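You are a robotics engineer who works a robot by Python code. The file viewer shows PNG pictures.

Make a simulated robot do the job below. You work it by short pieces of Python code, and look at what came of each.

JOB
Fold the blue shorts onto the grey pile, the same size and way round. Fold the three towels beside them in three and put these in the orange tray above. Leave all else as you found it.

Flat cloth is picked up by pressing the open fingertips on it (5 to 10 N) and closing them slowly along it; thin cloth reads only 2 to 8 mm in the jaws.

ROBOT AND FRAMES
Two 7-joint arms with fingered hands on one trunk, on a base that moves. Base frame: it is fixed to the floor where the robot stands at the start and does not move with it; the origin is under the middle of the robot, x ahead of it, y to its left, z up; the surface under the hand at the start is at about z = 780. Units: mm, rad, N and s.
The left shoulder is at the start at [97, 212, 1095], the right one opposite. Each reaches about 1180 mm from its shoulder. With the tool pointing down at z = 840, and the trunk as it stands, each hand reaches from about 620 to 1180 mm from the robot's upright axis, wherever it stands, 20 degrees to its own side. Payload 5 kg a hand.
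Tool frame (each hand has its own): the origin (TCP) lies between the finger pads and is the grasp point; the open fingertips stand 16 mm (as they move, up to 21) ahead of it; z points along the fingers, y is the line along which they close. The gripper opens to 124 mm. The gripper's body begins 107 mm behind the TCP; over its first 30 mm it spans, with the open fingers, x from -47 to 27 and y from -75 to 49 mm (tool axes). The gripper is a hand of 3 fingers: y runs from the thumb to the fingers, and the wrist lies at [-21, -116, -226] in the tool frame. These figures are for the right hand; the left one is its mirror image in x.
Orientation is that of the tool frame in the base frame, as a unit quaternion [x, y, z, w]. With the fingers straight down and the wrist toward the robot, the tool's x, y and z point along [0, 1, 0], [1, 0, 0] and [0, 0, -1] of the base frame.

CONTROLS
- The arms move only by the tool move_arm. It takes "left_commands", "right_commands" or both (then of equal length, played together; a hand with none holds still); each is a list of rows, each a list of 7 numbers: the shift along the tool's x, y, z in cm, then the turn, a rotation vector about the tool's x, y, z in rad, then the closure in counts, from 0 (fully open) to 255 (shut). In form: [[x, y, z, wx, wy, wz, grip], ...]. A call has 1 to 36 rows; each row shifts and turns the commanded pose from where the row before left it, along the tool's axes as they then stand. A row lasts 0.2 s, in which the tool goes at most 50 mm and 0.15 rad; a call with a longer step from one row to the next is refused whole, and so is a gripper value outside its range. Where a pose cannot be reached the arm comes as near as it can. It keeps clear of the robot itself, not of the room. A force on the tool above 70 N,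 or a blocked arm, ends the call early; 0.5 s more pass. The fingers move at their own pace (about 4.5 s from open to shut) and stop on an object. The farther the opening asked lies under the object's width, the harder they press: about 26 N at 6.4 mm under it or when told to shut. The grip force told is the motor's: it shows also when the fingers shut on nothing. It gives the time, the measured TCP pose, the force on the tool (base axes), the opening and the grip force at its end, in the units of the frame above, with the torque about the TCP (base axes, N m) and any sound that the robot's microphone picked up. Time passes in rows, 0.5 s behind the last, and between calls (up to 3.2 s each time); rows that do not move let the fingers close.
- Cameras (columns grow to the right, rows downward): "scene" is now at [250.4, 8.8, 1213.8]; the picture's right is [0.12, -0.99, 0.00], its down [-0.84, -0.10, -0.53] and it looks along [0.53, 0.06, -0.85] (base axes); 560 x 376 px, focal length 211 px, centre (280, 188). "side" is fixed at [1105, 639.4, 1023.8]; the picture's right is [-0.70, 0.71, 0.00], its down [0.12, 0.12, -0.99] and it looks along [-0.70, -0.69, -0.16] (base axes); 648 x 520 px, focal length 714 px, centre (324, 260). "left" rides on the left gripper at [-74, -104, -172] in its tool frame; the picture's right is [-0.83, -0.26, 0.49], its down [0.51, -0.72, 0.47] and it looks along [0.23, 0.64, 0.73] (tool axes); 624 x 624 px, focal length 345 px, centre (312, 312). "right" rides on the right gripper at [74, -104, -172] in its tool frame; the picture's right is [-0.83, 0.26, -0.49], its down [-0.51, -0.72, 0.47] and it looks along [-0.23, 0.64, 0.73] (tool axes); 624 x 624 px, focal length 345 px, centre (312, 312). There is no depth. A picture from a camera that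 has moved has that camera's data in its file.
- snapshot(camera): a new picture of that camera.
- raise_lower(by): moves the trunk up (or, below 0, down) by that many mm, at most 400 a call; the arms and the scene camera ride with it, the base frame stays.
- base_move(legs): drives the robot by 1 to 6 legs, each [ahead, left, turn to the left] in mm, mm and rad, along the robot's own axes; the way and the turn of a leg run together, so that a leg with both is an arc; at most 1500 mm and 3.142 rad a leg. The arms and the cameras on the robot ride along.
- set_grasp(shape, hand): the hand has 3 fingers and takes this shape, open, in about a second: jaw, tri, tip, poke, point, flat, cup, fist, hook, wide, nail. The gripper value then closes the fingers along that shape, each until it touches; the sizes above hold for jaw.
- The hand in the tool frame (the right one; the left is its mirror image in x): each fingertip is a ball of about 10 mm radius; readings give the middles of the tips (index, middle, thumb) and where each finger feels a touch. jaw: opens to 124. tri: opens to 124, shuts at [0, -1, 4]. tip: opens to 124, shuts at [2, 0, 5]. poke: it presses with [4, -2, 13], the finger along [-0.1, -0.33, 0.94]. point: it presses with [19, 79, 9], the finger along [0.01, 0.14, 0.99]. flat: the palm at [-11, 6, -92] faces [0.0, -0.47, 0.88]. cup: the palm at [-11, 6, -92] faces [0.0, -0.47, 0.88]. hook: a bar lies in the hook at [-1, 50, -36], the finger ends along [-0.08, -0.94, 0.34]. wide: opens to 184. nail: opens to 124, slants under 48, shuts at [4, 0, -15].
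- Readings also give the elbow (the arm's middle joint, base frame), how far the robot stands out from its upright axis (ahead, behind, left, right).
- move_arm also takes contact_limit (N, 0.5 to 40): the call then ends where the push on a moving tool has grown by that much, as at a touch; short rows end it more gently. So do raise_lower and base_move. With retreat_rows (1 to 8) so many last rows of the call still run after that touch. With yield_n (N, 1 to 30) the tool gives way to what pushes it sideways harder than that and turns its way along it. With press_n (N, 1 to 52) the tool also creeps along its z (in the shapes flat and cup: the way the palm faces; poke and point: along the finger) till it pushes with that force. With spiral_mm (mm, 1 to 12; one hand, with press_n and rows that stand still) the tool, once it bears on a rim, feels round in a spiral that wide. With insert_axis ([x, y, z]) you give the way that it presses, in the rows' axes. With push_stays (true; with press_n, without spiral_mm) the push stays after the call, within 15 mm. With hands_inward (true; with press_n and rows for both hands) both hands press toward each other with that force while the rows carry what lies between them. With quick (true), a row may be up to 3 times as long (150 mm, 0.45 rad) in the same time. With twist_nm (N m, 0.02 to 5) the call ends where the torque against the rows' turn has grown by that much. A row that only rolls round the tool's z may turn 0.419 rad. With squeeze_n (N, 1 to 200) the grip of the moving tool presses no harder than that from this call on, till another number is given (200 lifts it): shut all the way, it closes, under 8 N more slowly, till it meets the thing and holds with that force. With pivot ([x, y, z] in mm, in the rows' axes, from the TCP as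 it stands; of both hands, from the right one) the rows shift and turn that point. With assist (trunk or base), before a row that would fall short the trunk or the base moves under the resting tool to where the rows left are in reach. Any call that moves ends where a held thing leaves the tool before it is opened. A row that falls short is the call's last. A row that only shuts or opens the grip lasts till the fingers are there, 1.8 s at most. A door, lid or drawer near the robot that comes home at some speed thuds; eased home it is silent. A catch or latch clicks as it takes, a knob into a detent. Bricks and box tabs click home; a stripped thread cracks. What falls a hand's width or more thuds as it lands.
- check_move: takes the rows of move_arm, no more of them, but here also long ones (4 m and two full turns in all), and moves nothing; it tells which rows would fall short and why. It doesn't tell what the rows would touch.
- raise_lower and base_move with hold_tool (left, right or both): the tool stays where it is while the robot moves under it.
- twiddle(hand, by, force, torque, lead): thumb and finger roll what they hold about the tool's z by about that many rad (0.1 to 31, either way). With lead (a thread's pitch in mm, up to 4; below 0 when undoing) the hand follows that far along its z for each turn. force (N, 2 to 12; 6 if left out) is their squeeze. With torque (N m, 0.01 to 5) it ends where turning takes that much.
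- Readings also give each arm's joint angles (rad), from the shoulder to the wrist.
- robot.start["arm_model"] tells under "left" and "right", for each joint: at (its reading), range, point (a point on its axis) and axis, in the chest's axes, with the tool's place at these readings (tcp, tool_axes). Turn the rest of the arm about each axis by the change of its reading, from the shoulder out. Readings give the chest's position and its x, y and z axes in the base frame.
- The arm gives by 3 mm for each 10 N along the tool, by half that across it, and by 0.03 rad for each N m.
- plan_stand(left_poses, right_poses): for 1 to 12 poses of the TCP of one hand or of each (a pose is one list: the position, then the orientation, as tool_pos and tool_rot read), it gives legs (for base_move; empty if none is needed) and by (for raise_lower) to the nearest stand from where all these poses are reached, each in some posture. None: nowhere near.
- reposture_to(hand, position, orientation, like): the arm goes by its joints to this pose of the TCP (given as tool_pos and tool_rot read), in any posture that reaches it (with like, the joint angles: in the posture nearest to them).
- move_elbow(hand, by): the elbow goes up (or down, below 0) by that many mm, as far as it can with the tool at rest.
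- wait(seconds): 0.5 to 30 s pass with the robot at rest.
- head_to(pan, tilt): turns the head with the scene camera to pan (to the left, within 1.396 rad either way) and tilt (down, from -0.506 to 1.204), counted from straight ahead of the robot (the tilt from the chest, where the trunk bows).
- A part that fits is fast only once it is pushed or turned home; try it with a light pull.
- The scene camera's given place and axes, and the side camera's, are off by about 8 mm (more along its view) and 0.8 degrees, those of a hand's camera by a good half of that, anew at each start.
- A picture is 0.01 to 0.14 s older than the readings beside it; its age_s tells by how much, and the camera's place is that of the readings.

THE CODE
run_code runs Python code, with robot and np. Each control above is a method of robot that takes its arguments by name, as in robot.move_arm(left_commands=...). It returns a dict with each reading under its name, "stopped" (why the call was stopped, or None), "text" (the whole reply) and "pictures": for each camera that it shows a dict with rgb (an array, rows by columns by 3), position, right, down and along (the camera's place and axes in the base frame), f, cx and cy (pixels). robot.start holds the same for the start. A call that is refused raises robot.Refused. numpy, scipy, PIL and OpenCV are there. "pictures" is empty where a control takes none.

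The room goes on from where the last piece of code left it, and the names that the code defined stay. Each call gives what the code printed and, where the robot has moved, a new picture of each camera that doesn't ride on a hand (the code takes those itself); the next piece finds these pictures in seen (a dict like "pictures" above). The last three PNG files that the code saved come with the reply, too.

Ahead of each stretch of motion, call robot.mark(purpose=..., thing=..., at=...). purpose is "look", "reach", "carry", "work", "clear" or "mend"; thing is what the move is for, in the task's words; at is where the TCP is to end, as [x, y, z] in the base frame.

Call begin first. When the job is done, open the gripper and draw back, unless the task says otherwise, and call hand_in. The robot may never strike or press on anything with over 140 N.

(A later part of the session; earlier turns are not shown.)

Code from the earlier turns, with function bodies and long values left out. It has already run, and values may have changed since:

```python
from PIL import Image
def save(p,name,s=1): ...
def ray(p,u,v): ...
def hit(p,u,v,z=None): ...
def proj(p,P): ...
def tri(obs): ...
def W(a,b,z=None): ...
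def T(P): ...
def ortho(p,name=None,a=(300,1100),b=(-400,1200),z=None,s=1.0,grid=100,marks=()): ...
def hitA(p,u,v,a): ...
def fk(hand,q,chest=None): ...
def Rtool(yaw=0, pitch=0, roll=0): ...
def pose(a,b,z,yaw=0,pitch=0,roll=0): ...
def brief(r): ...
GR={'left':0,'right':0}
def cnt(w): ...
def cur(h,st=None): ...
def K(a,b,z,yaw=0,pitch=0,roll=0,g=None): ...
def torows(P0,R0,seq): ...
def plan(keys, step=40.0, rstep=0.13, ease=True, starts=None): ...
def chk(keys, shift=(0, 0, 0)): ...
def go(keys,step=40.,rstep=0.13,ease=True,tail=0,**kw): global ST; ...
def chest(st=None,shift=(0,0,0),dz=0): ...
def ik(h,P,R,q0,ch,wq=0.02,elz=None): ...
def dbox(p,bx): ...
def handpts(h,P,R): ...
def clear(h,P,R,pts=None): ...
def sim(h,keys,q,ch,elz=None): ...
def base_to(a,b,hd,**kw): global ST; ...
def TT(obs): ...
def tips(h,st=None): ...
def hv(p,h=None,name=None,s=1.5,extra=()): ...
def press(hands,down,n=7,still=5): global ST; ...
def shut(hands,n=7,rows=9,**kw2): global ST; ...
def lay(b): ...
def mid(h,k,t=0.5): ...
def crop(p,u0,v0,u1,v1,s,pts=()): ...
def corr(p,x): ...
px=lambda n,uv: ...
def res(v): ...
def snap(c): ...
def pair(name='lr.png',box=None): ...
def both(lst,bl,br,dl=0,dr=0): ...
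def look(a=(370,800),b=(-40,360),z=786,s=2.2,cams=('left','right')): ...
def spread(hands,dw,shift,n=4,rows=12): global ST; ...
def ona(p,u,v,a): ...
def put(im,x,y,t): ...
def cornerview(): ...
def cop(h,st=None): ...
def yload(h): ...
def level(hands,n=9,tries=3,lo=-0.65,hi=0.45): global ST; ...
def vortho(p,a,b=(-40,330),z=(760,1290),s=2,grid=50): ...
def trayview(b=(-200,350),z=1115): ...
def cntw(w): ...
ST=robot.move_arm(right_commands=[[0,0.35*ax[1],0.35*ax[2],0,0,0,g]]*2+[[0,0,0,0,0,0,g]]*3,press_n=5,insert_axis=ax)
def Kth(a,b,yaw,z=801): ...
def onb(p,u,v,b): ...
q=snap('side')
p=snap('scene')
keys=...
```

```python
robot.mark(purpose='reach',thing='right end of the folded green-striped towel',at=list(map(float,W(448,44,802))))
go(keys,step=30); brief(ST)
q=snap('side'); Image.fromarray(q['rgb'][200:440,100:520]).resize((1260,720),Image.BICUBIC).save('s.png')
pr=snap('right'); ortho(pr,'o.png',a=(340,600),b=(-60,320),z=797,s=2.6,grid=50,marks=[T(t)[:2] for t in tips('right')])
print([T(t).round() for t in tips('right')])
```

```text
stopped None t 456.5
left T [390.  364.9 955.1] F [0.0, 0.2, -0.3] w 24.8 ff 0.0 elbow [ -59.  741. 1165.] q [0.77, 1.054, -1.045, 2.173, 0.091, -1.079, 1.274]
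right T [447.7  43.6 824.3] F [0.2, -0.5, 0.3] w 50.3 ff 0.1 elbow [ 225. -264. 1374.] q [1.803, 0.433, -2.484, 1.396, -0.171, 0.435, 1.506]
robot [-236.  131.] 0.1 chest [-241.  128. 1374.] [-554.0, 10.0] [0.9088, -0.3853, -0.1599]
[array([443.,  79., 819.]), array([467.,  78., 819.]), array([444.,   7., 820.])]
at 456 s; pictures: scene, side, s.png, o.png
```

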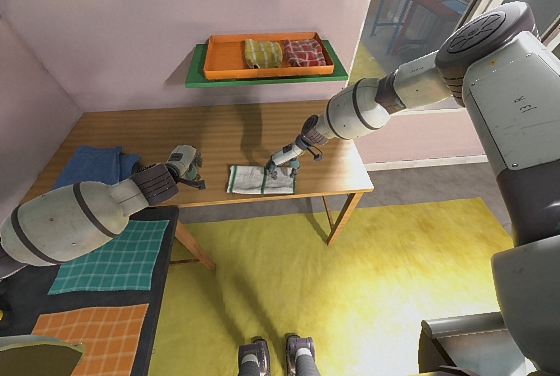

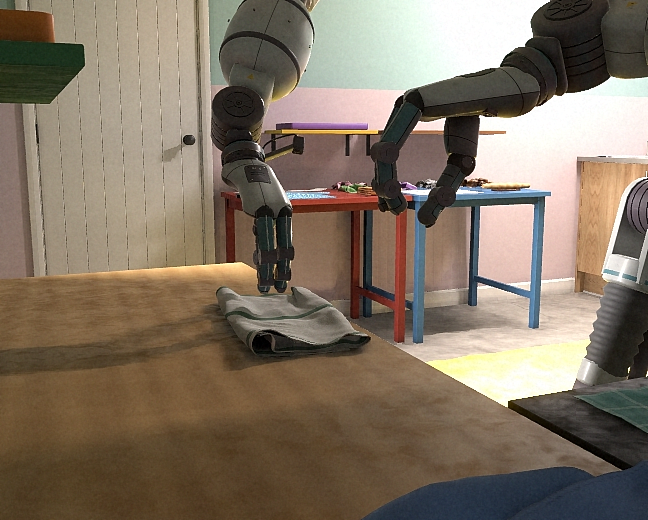

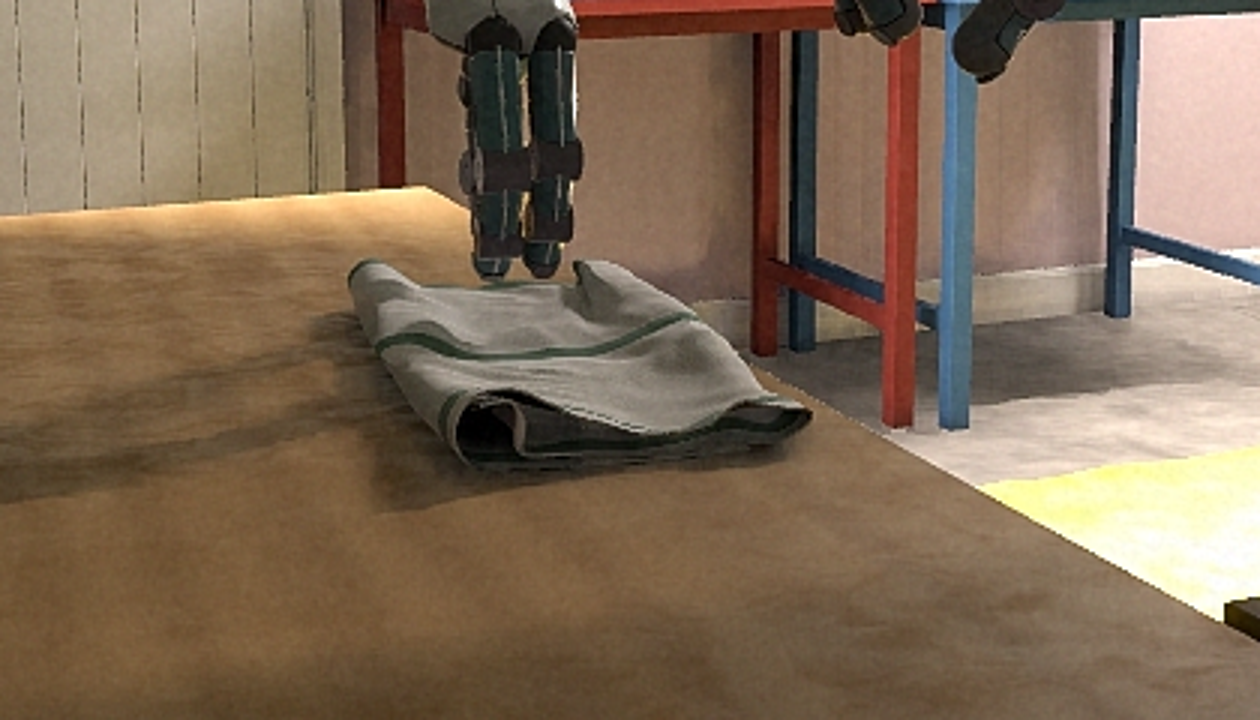

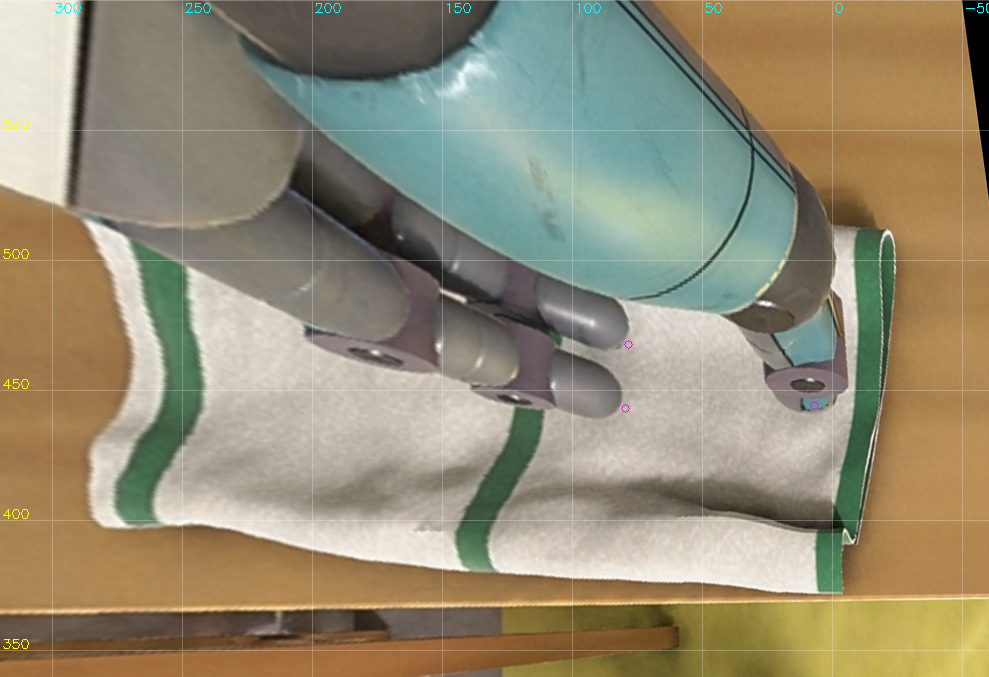

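```python
press(['right'],22,n=9); brief(ST)
level(['right'])
shut(['right'],n=9); brief(ST)
q=snap('side'); Image.fromarray(q['rgb'][200:440,100:520]).resize((1260,720),Image.BICUBIC).save('s.png')
pr=snap('right'); hv(pr,None,'r.png',1.5)
```

```text
stopped None t 458.0
left T [389.4 364.9 955.1] F [0.0, -0.2, -0.2] w 24.8 ff 0.1 elbow [ -59.  741. 1165.] q [0.77, 1.054, -1.045, 2.173, 0.089, -1.079, 1.274]
right T [448.   43.8 796.5] F [-0.2, -1.0, 9.0] w 51.1 ff 0.1 elbow [ 226. -260. 1349.] q [1.745, 0.426, -2.463, 1.349, -0.171, 0.433, 1.48]
robot [-236.  131.] 0.1 chest [-242.  128. 1374.] [-554.0, 10.0] [0.9089, -0.3853, -0.1595]
right share 0.16 rock 0
stopped None t 462.6
left T [389.8 364.9 955.9] F [0.4, 0.1, -0.3] w 24.8 ff 0.1 elbow [ -59.  741. 1165.] q [0.77, 1.054, -1.045, 2.173, 0.091, -1.079, 1.274]
right T [448.   44.6 795.3] F [1.0, 1.6, 9.2] w 10.7 ff 26.0 elbow [ 225. -259. 1347.] q [1.742, 0.426, -2.459, 1.346, -0.171, 0.435, 1.478]
robot [-236.  131.] 0.1 chest [-242.  128. 1374.] [-554.0, 10.0] [0.9089, -0.3854, -0.1594]
at 463 s; pictures: scene, side, s.png, r.png
```

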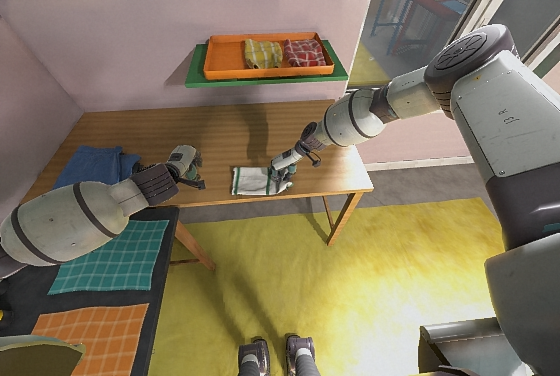

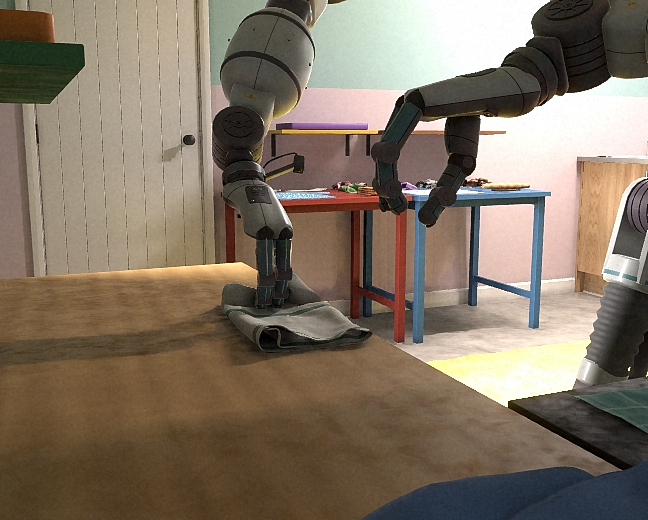

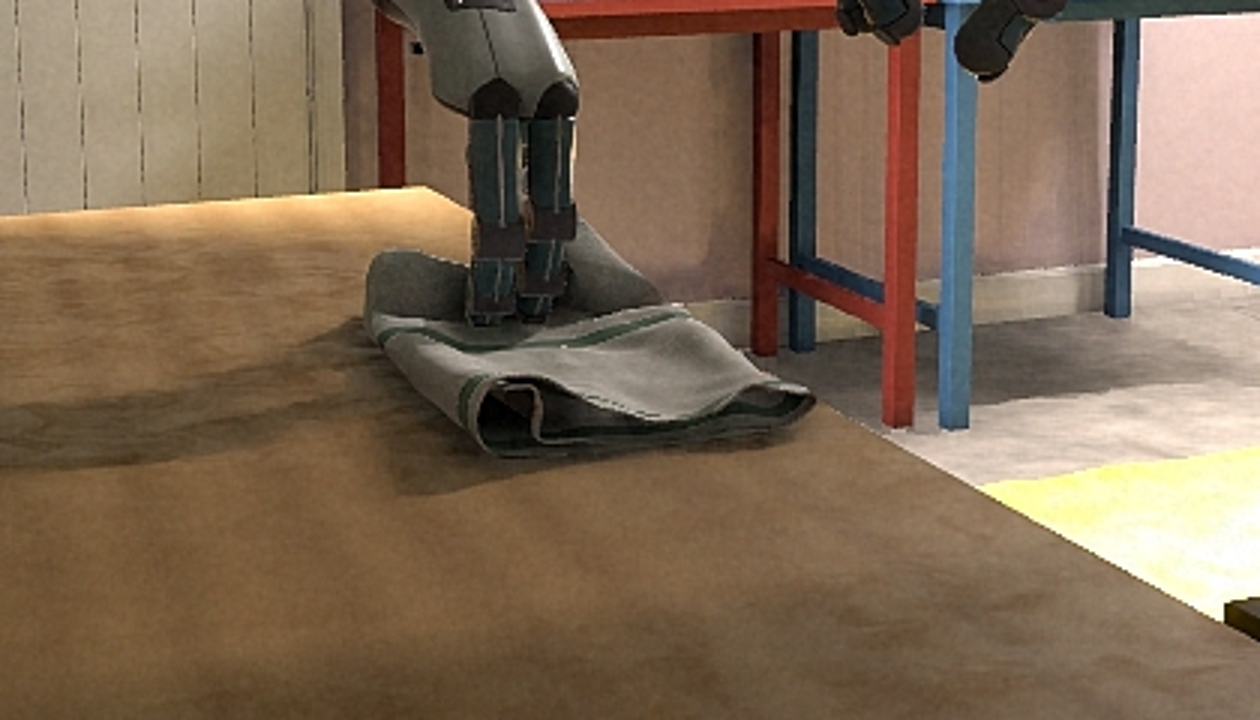

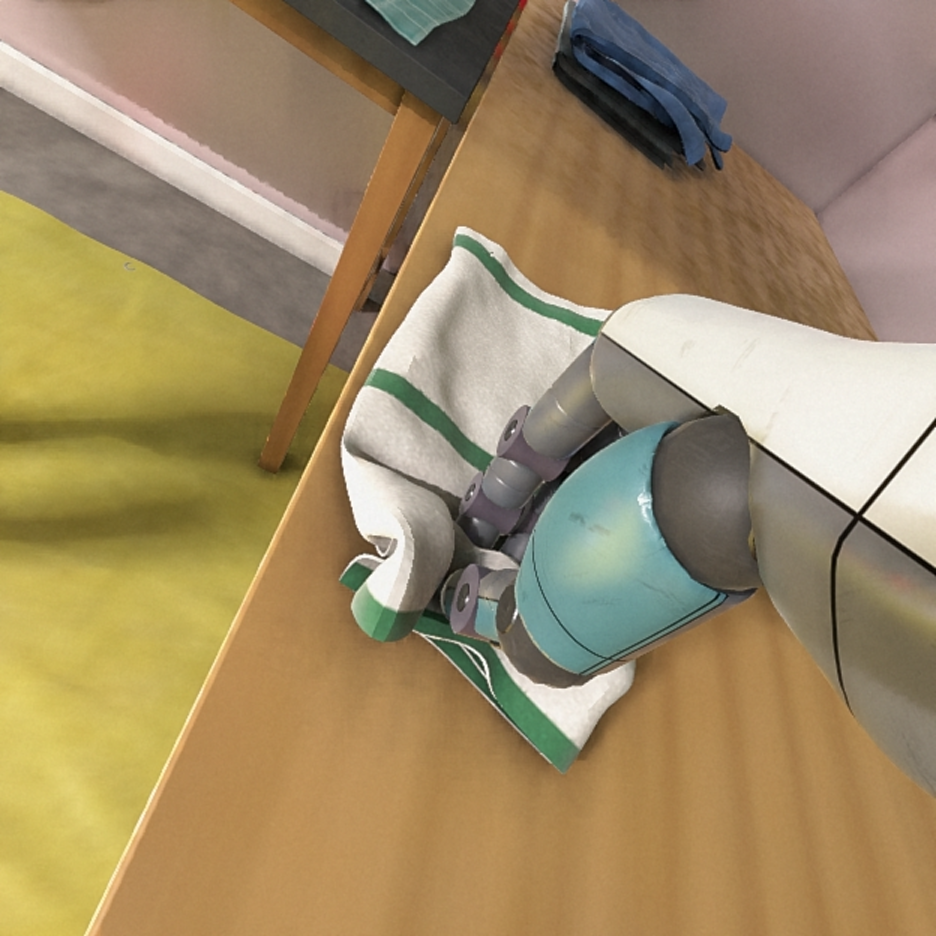

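```python
robot.mark(purpose='carry',thing='folded green-striped towel to the orange tray',at=list(map(float,W(814,250,1122))))
go({'right':[K(448,48,820,85,0),K(450,62,860,85,0),K(456,90,905,80,2)]},step=22); brief(ST)
q=snap('side'); Image.fromarray(q['rgb'][120:400,100:520]).resize((1260,840),Image.BICUBIC).save('s.png')
pr=snap('right'); hv(pr,None,'r.png',1.5)
pl=snap('left'); hv(pl,None,'l.png',1.5)
```

```text
stopped None t 464.6
left T [390.4 364.6 955.7] F [-0.1, -0.3, -0.5] w 24.8 ff 0.1 elbow [ -59.  741. 1165.] q [0.77, 1.054, -1.045, 2.173, 0.089, -1.079, 1.274]
right T [455.1  88.9 901.3] F [0.4, -0.7, 0.0] w 5.9 ff 25.6 elbow [ 217. -279. 1407.] q [1.874, 0.475, -2.372, 1.51, -0.426, 0.38, 1.855]
robot [-236.  131.] 0.1 chest [-241.  127. 1374.] [-554.0, 10.0] [0.9089, -0.3854, -0.1595]
at 465 s; pictures: scene, side, s.png, r.png, l.png
```

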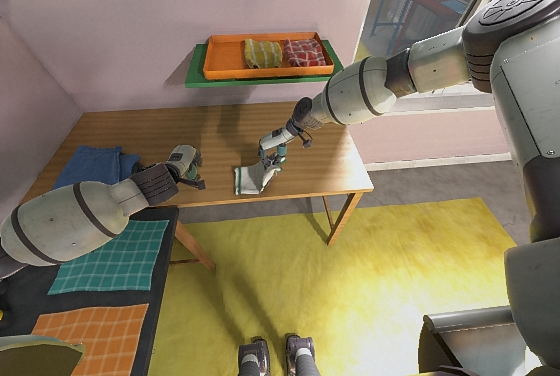

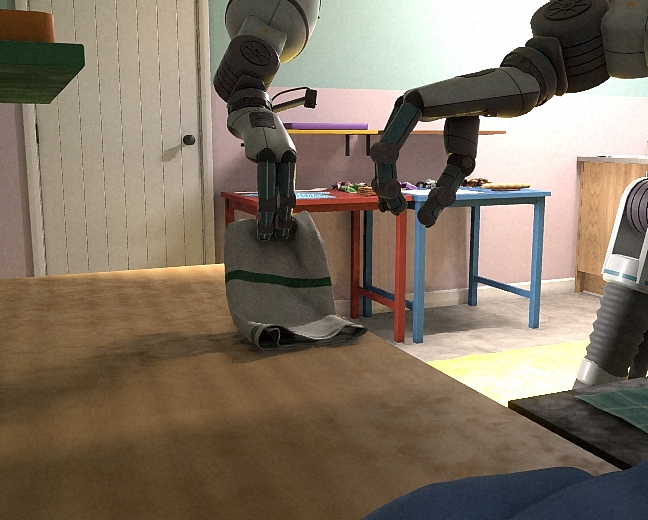

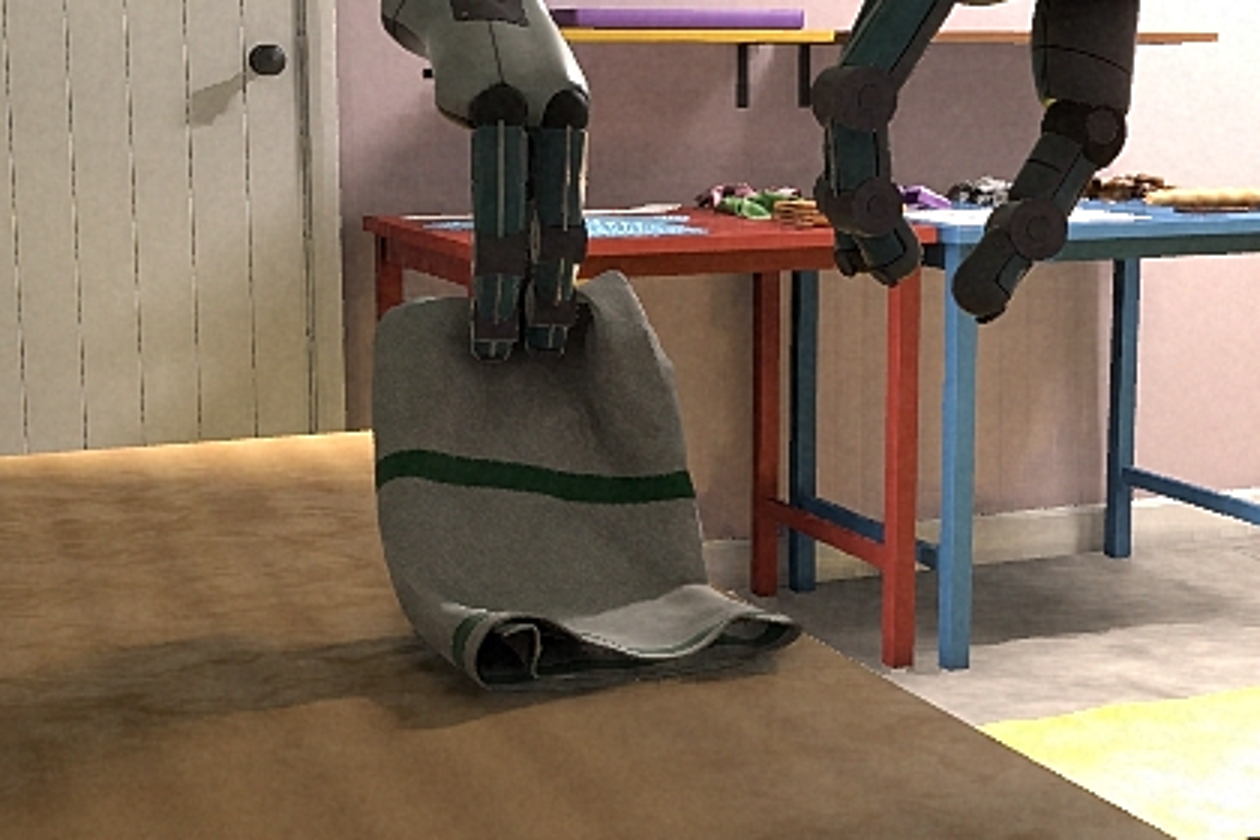

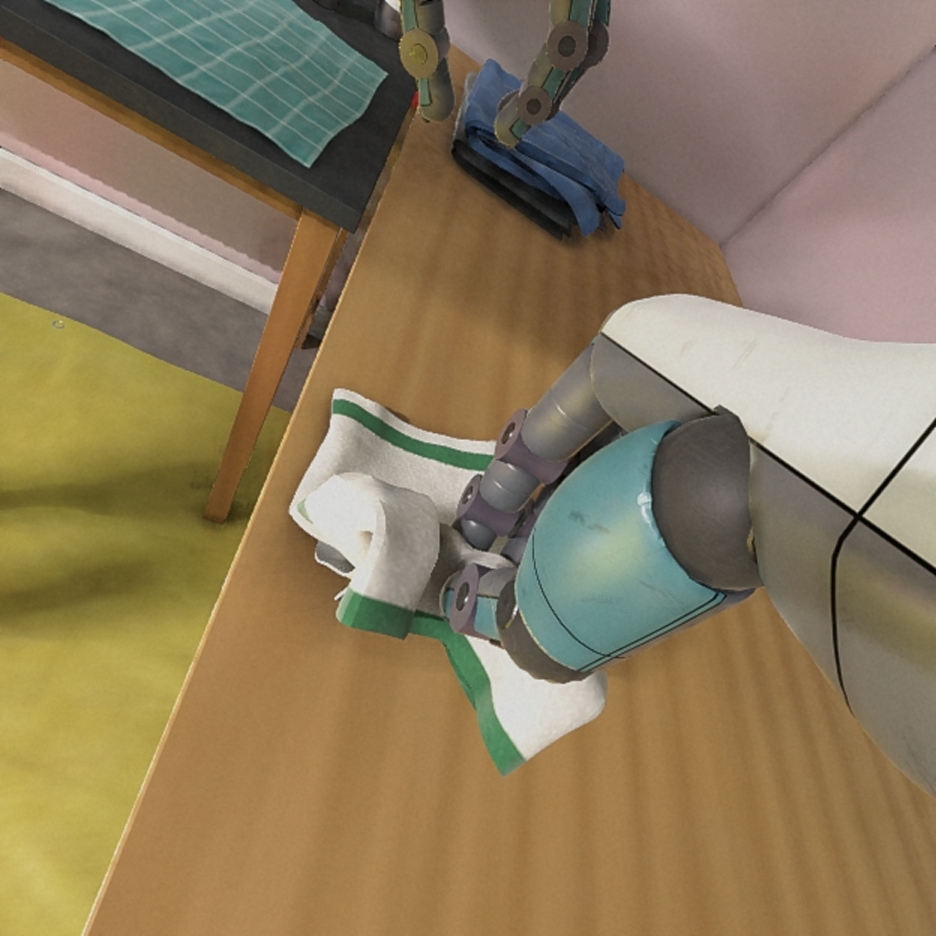

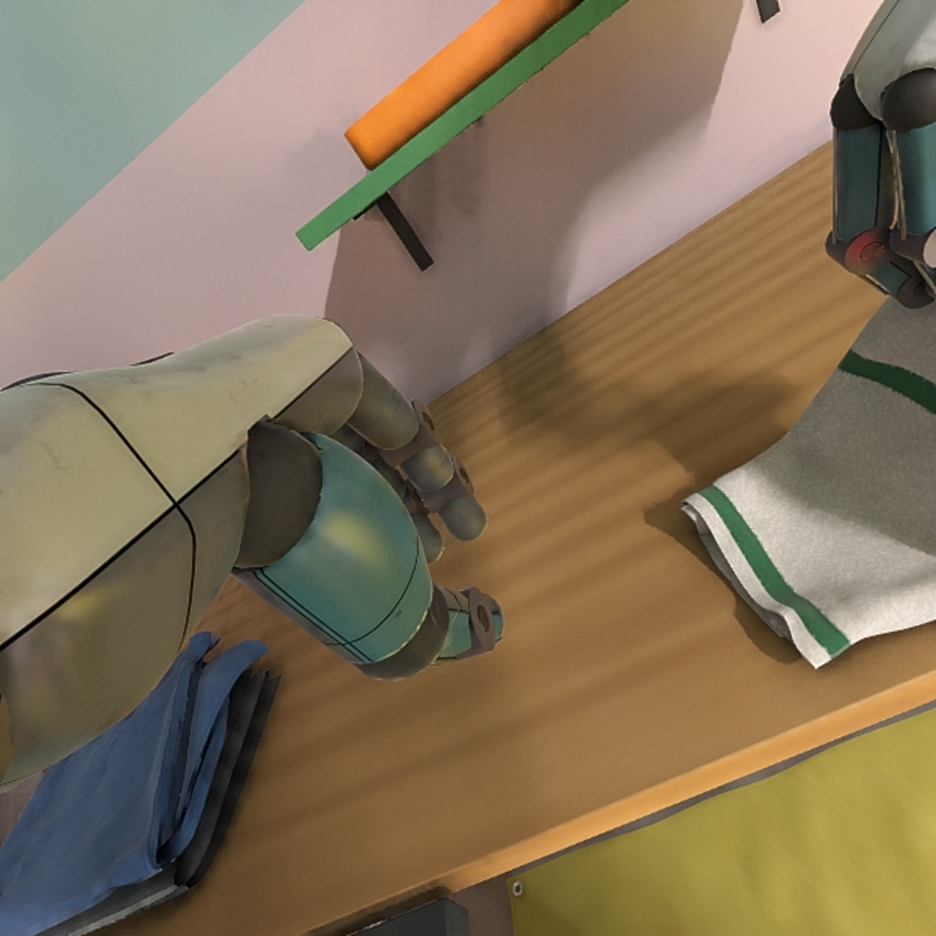

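```python
ps=snap('scene'); Image.fromarray(ps['rgb'][125:205,220:310]).resize((1080,960),Image.BICUBIC).save('sc.png')
im=hv(pr); print(im.shape)
Image.fromarray(pr['rgb']).resize((1248,1248),Image.BICUBIC).save('r.png')
print(ST['right_fingertips'], [k for k in ST.keys()])
```

```text
(936, 936, 3)
[[9.5, 13.5, 5.7], [-15.8, 13.3, 4.4], [1.5, -9.6, 1.9]] ['stopped', 'text', 't', 'left_tool_pos', 'left_tool_rot', 'left_contact_force', 'left_ft_torque', 'left_gripper_width', 'left_finger_force', 'left_shape', 'left_fingertips', 'left_joint angles', 'left_elbow', 'right_tool_pos', 'right_tool_rot', 'right_contact_force', 'right_ft_torque', 'right_gripper_width', 'right_finger_force', 'right_shape', 'right_fingertips', 'right_joint angles', 'right_elbow', "right joints allow a turn about the tool's z of", 'trunk travel left (down, up)', 'robot x, y, heading', 'stands out', 'chest position', 'chest axes', 'head pan, tilt', 'pictures']
at 465 s; pictures: sc.png, r.png
```

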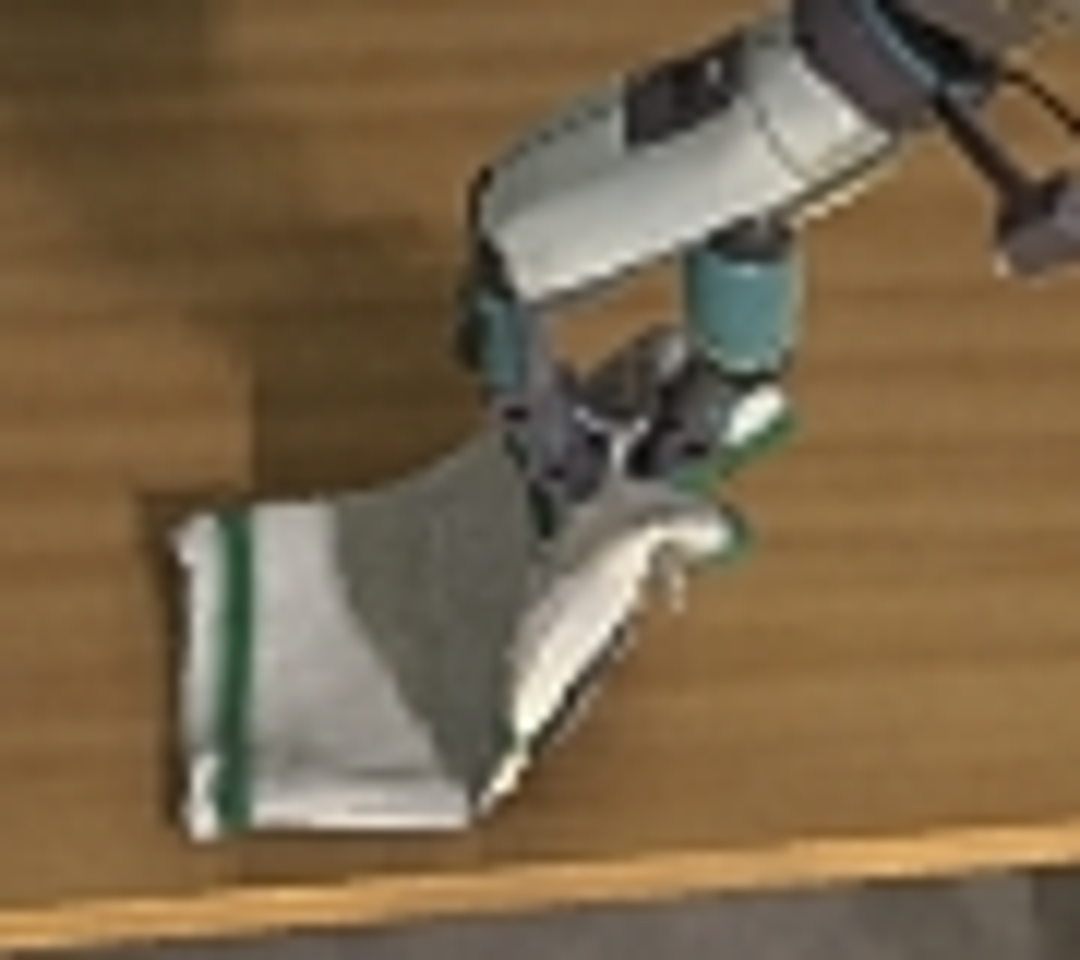

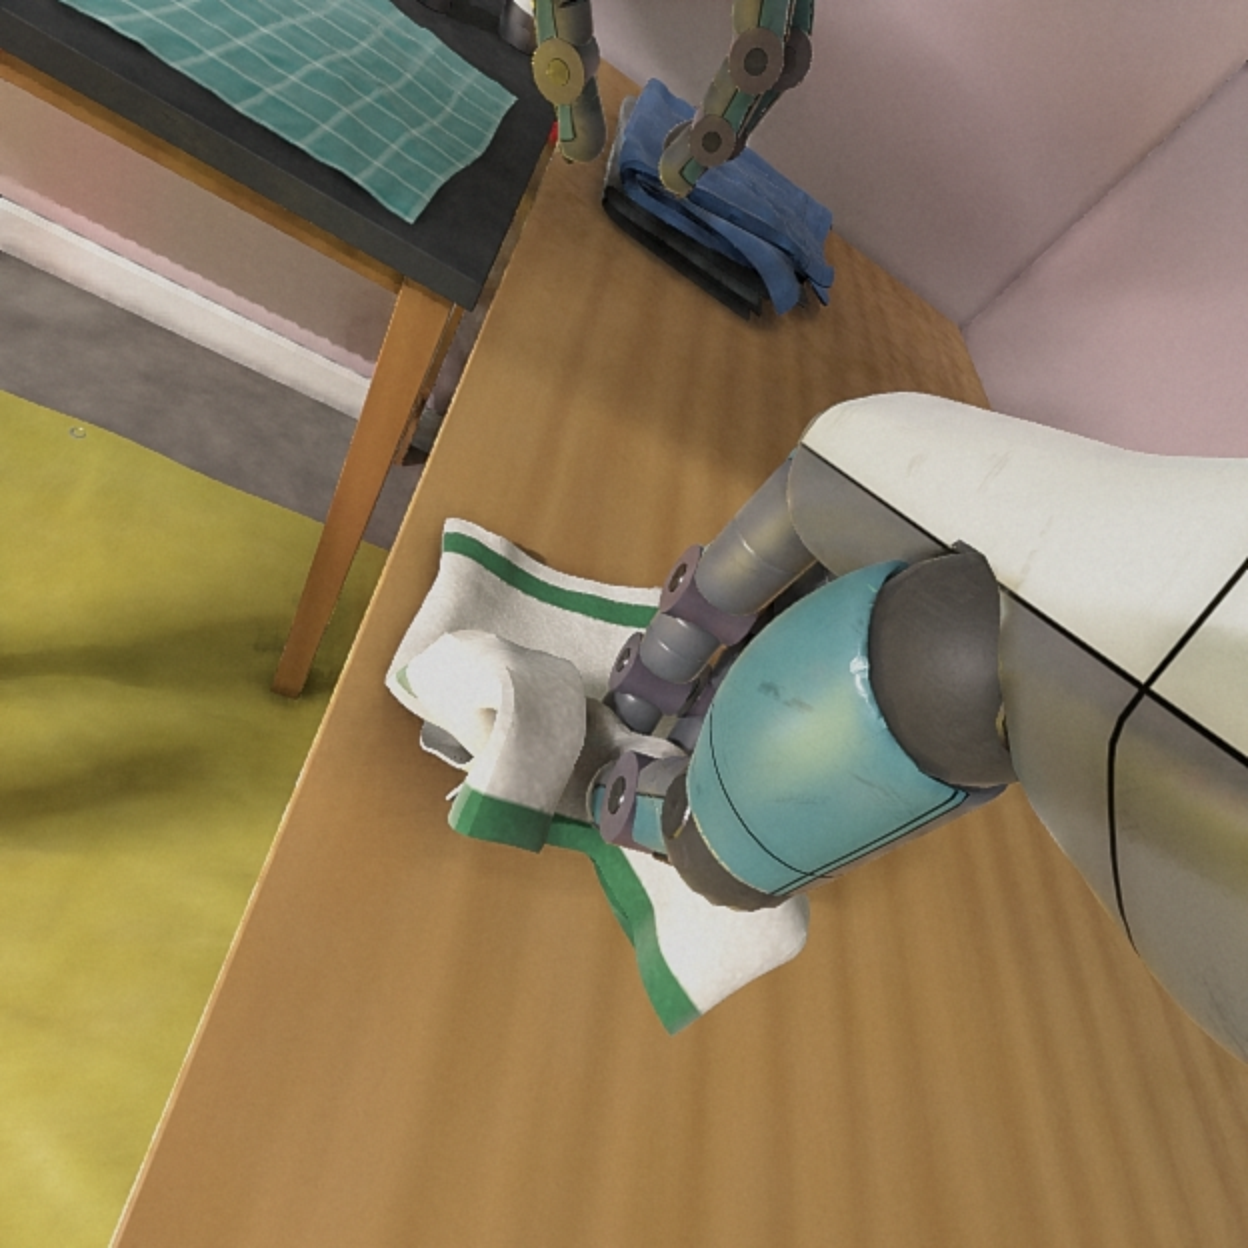

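```python
lift=[K(470,125,970,72,5),K(492,150,1080,55,12),K(530,180,1260,25,27),K(570,205,1440,0,40)]
print(chk({'right':lift}))
B=250
lay=[K(748,B,1440,0,40),K(890,B,1420,0,40),K(1008,B,1385,0,40),K(1003,B,1362,0,40),K(962,B,1326,0,38),K(912,B,1272,0,34),K(866,B,1212,0,27),K(838,B,1165,0,16),K(822,B,1142,0,8),K(814,B,1128,0,1)]
for db in (0,45,70):
    print(db,chk({'right':lay},shift=(178,db,0))[:300])
```

```text
every row is in reach
right fingertips at the last pose, as now bent (base frame): [[622.0, -34.0, 1443.0], [612.0, -57.0, 1444.0], [602.0, -34.0, 1432.0]]
0 every row is in reach
right fingertips at the last pose, as now bent (base frame): [[700.0, -18.0, 1122.0], [690.0, -41.0, 1123.0], [676.0, -17.0, 1125.0]]
45 every row is in reach
right fingertips at the last pose, as now bent (base frame): [[682.0, -59.0, 1122.0], [672.0, -82.0, 1123.0], [659.0, -58.0, 1125.0]]
70 every row is in reach
right fingertips at the last pose, as now bent (base frame): [[672.0, -82.0, 1122.0], [662.0, -105.0, 1123.0], [649.0, -81.0, 1125.0]]
at 465 s; pictures: scene, side
```

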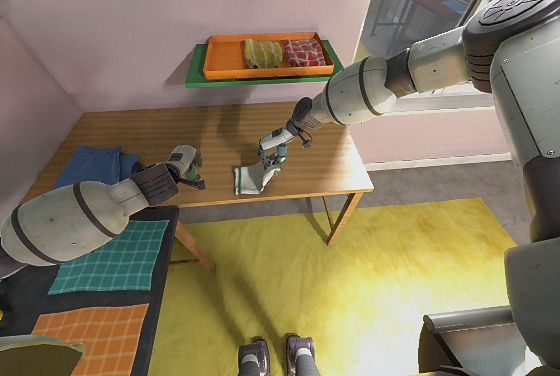

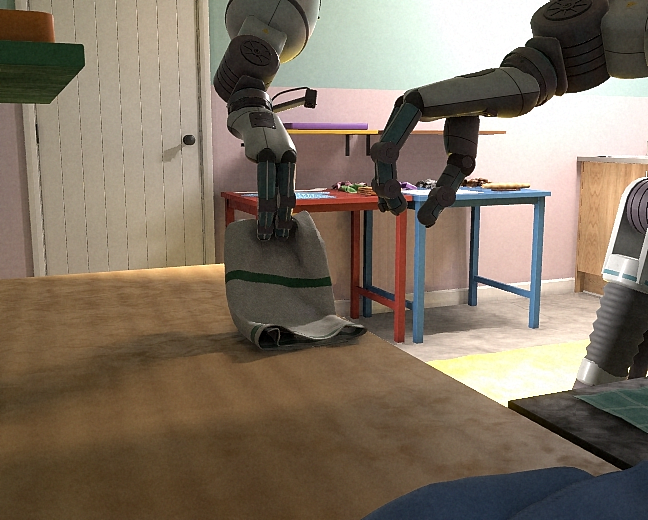

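```python
go({'right':lift},step=36); brief(ST)
if not ST['stopped']:
    base_to(-58,176,0); brief(ST)
ps=snap('scene'); Image.fromarray(ps['rgb']).resize((1120,752),Image.BICUBIC).save('sc.png')
pr=snap('right'); hv(pr,None,'r.png',1.5)
q=snap('side'); Image.fromarray(q['rgb']).save('s.png')
```

```text
stopped None t 468.9
left T [390.3 364.4 955.2] F [-0.3, 0.0, 0.2] w 24.8 ff 0.1 elbow [ -58.  740. 1166.] q [0.766, 1.054, -1.047, 2.169, 0.089, -1.077, 1.276]
right T [ 572.3  204.4 1439.4] F [-1.4, -1.2, -0.4] w 5.2 ff 26.2 elbow [ 133. -183. 1679.] q [2.485, 0.272, -2.159, 1.758, 0.777, -1.073, 1.873]
robot [-236.  131.] 0.1 chest [-241.  127. 1375.] [-554.0, 10.0] [0.9094, -0.3856, -0.1556]
stopped None t 471.1
left T [568.4 410.4 955.6] F [0.0, -0.4, -0.6] w 24.8 ff 0.0 elbow [ 118.  786. 1166.] q [0.766, 1.054, -1.045, 2.169, 0.089, -1.072, 1.278]
right T [ 749.7  250.3 1438.8] F [-1.0, -1.8, -0.7] w 5.2 ff 26.0 elbow [ 309. -138. 1680.] q [2.485, 0.272, -2.159, 1.758, 0.777, -1.073, 1.874]
robot [-58. 172.] 0.2 chest [ -64.  173. 1375.] [-555.0, 9.0] [0.9093, -0.3857, -0.1563]
at 472 s; pictures: scene, side, sc.png, r.png, s.png
```

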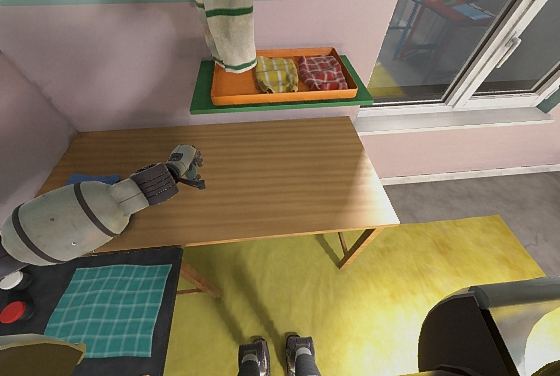

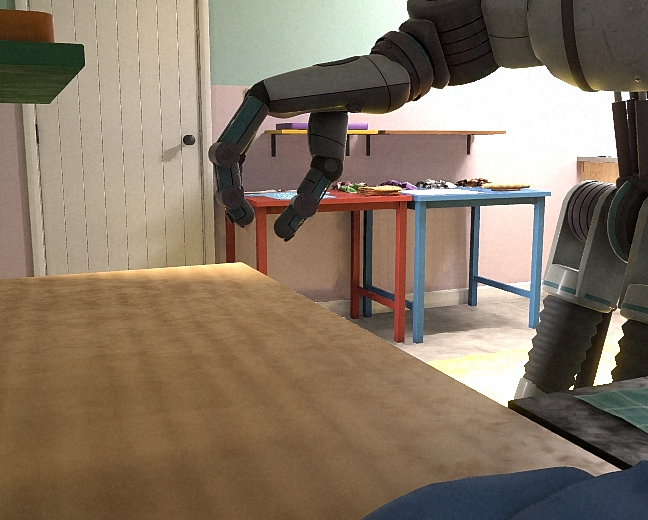

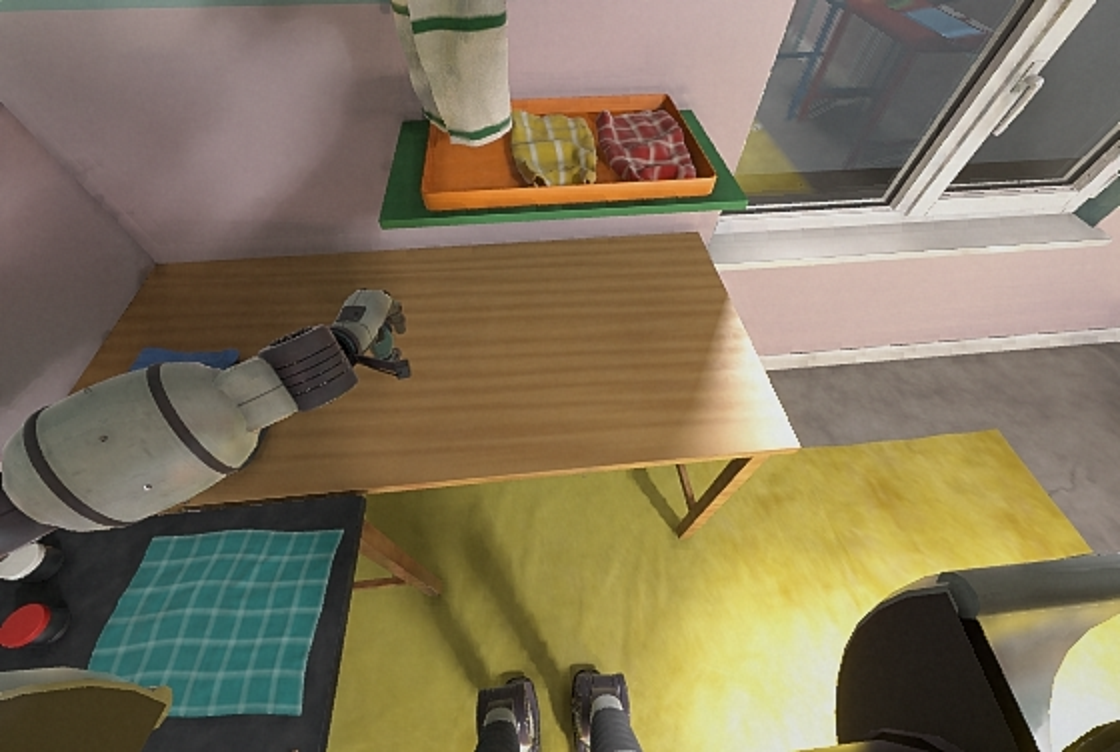

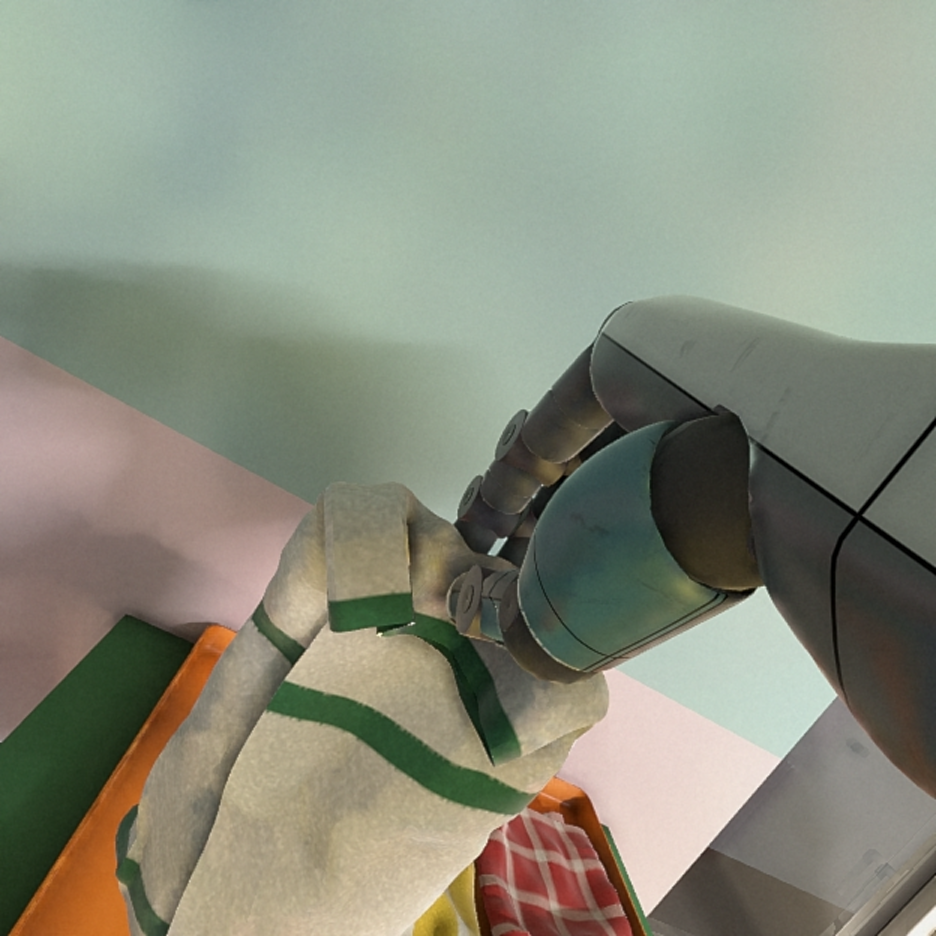

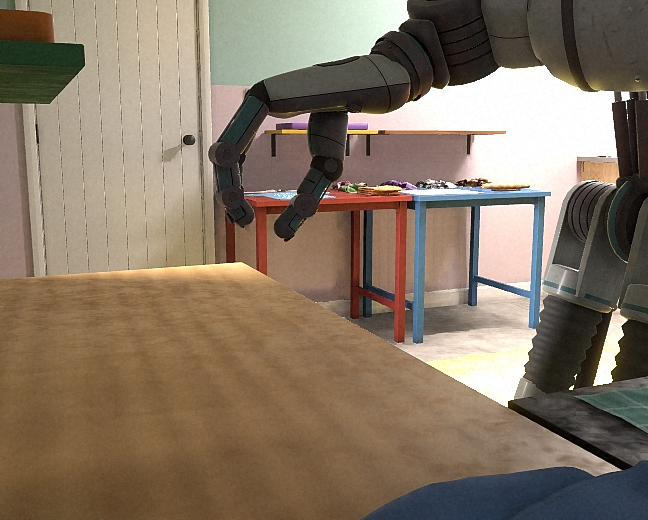

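```python
Image.fromarray(ps['rgb'][0:120,180:380]).resize((1400,840),Image.BICUBIC).save('sc.png')
ortho(ps,'o.png',a=(700,1120),b=(-220,400),z=1115,s=2.0,grid=50)
```

```text
at 472 s; pictures: sc.png, o.png
```

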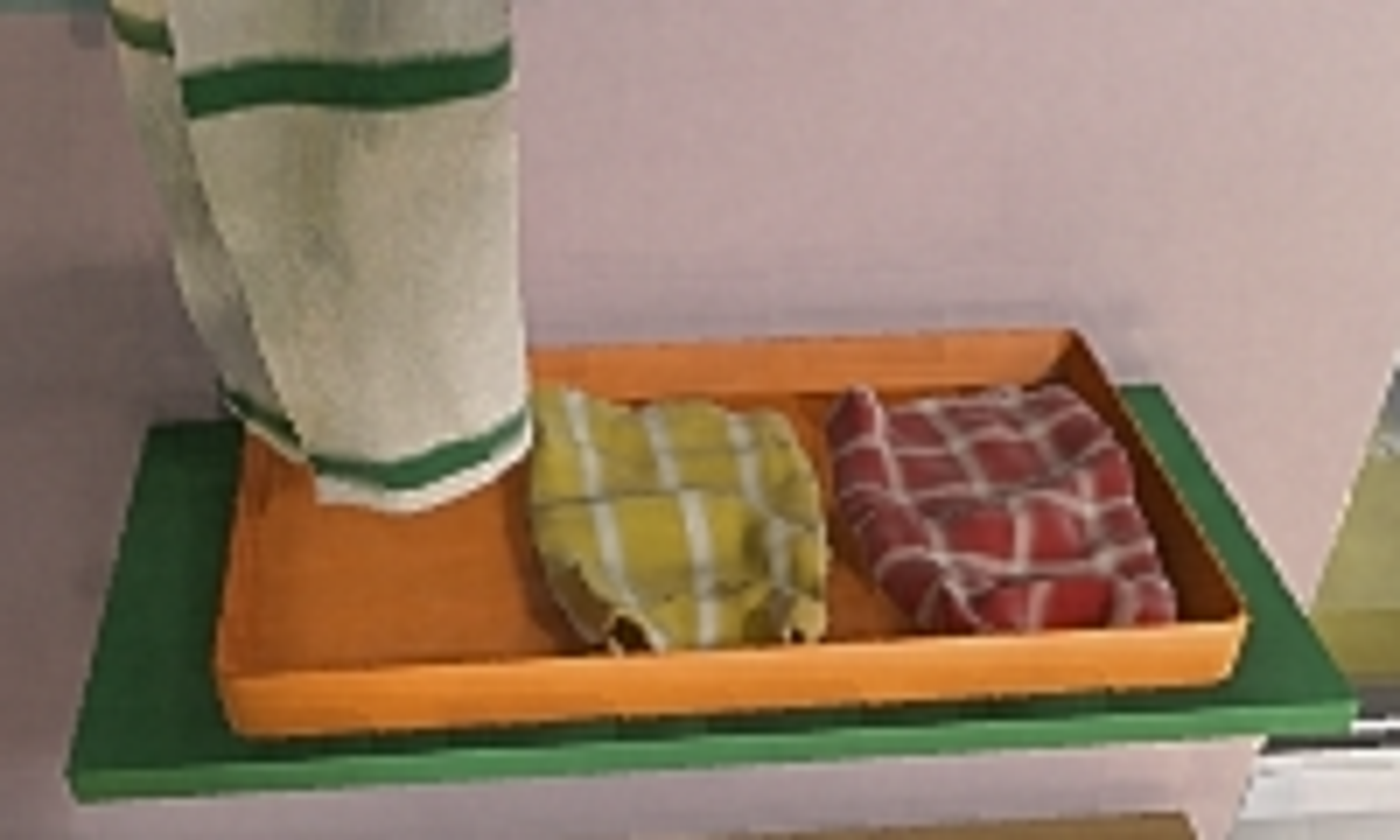

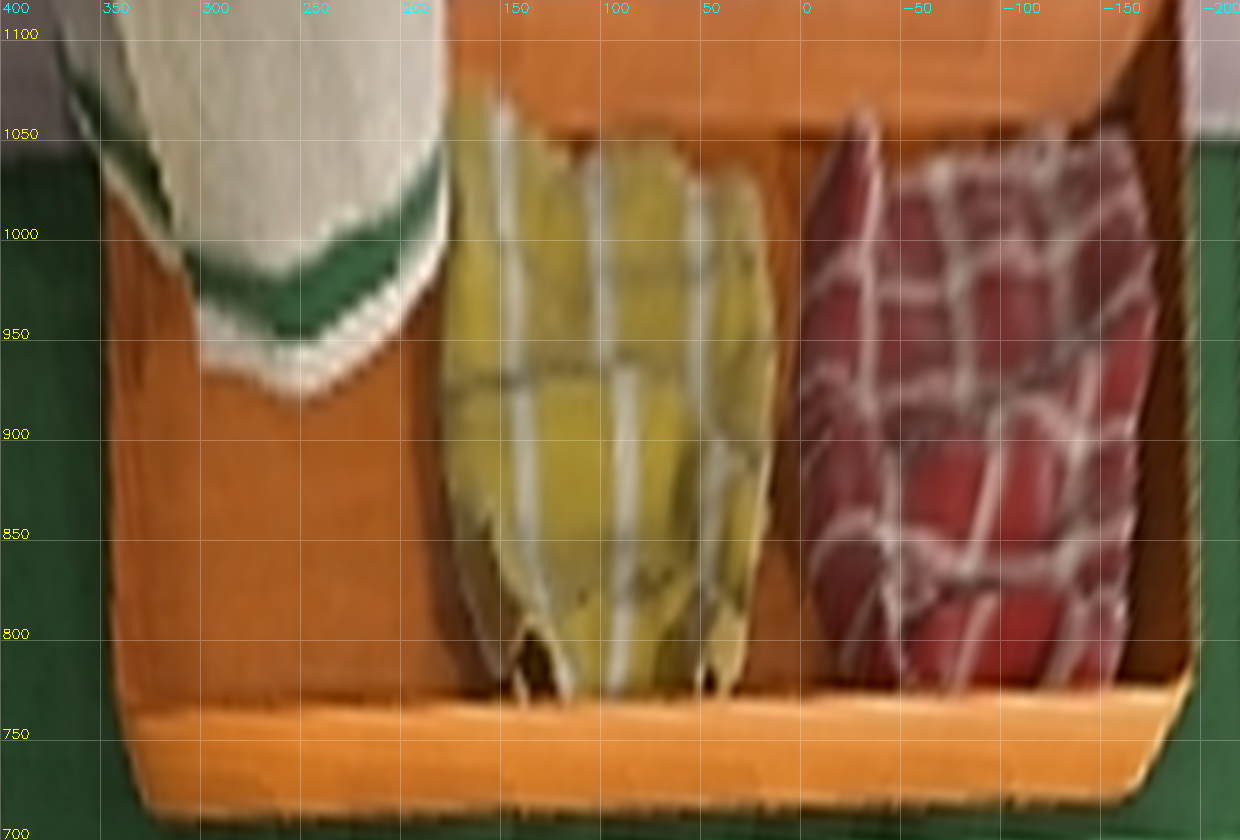

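```python
B=261
go({'right':[K(890,B,1420,0,40),K(1008,B,1385,0,40),K(1006,B,1362,0,40)]},step=32); brief(ST)
ps=snap('scene'); Image.fromarray(ps['rgb'][0:120,180:380]).resize((1400,840),Image.BICUBIC).save('sc.png')
pr=snap('right'); hv(pr,None,'r.png',1.5)
Image.fromarray(vortho(ps,1030,b=(100,400),z=(1060,1400),s=3)).save('o.png')
```

```text
stopped None t 475.8
left T [567.7 410.  956.1] F [-0.2, -0.1, -0.2] w 24.8 ff 0.0 elbow [ 118.  786. 1166.] q [0.768, 1.054, -1.045, 2.169, 0.091, -1.073, 1.276]
right T [1004.9  260.2 1362.5] F [-1.0, -1.9, -0.8] w 5.2 ff 26.4 elbow [ 418.  -25. 1500.] q [2.033, 0.042, -2.051, 0.862, 0.73, -0.709, 1.508]
robot [-58. 172.] 0.2 chest [ -65.  173. 1374.] [-555.0, 9.0] [0.9093, -0.3856, -0.1565]
at 476 s; pictures: scene, side, sc.png, r.png, o.png
```

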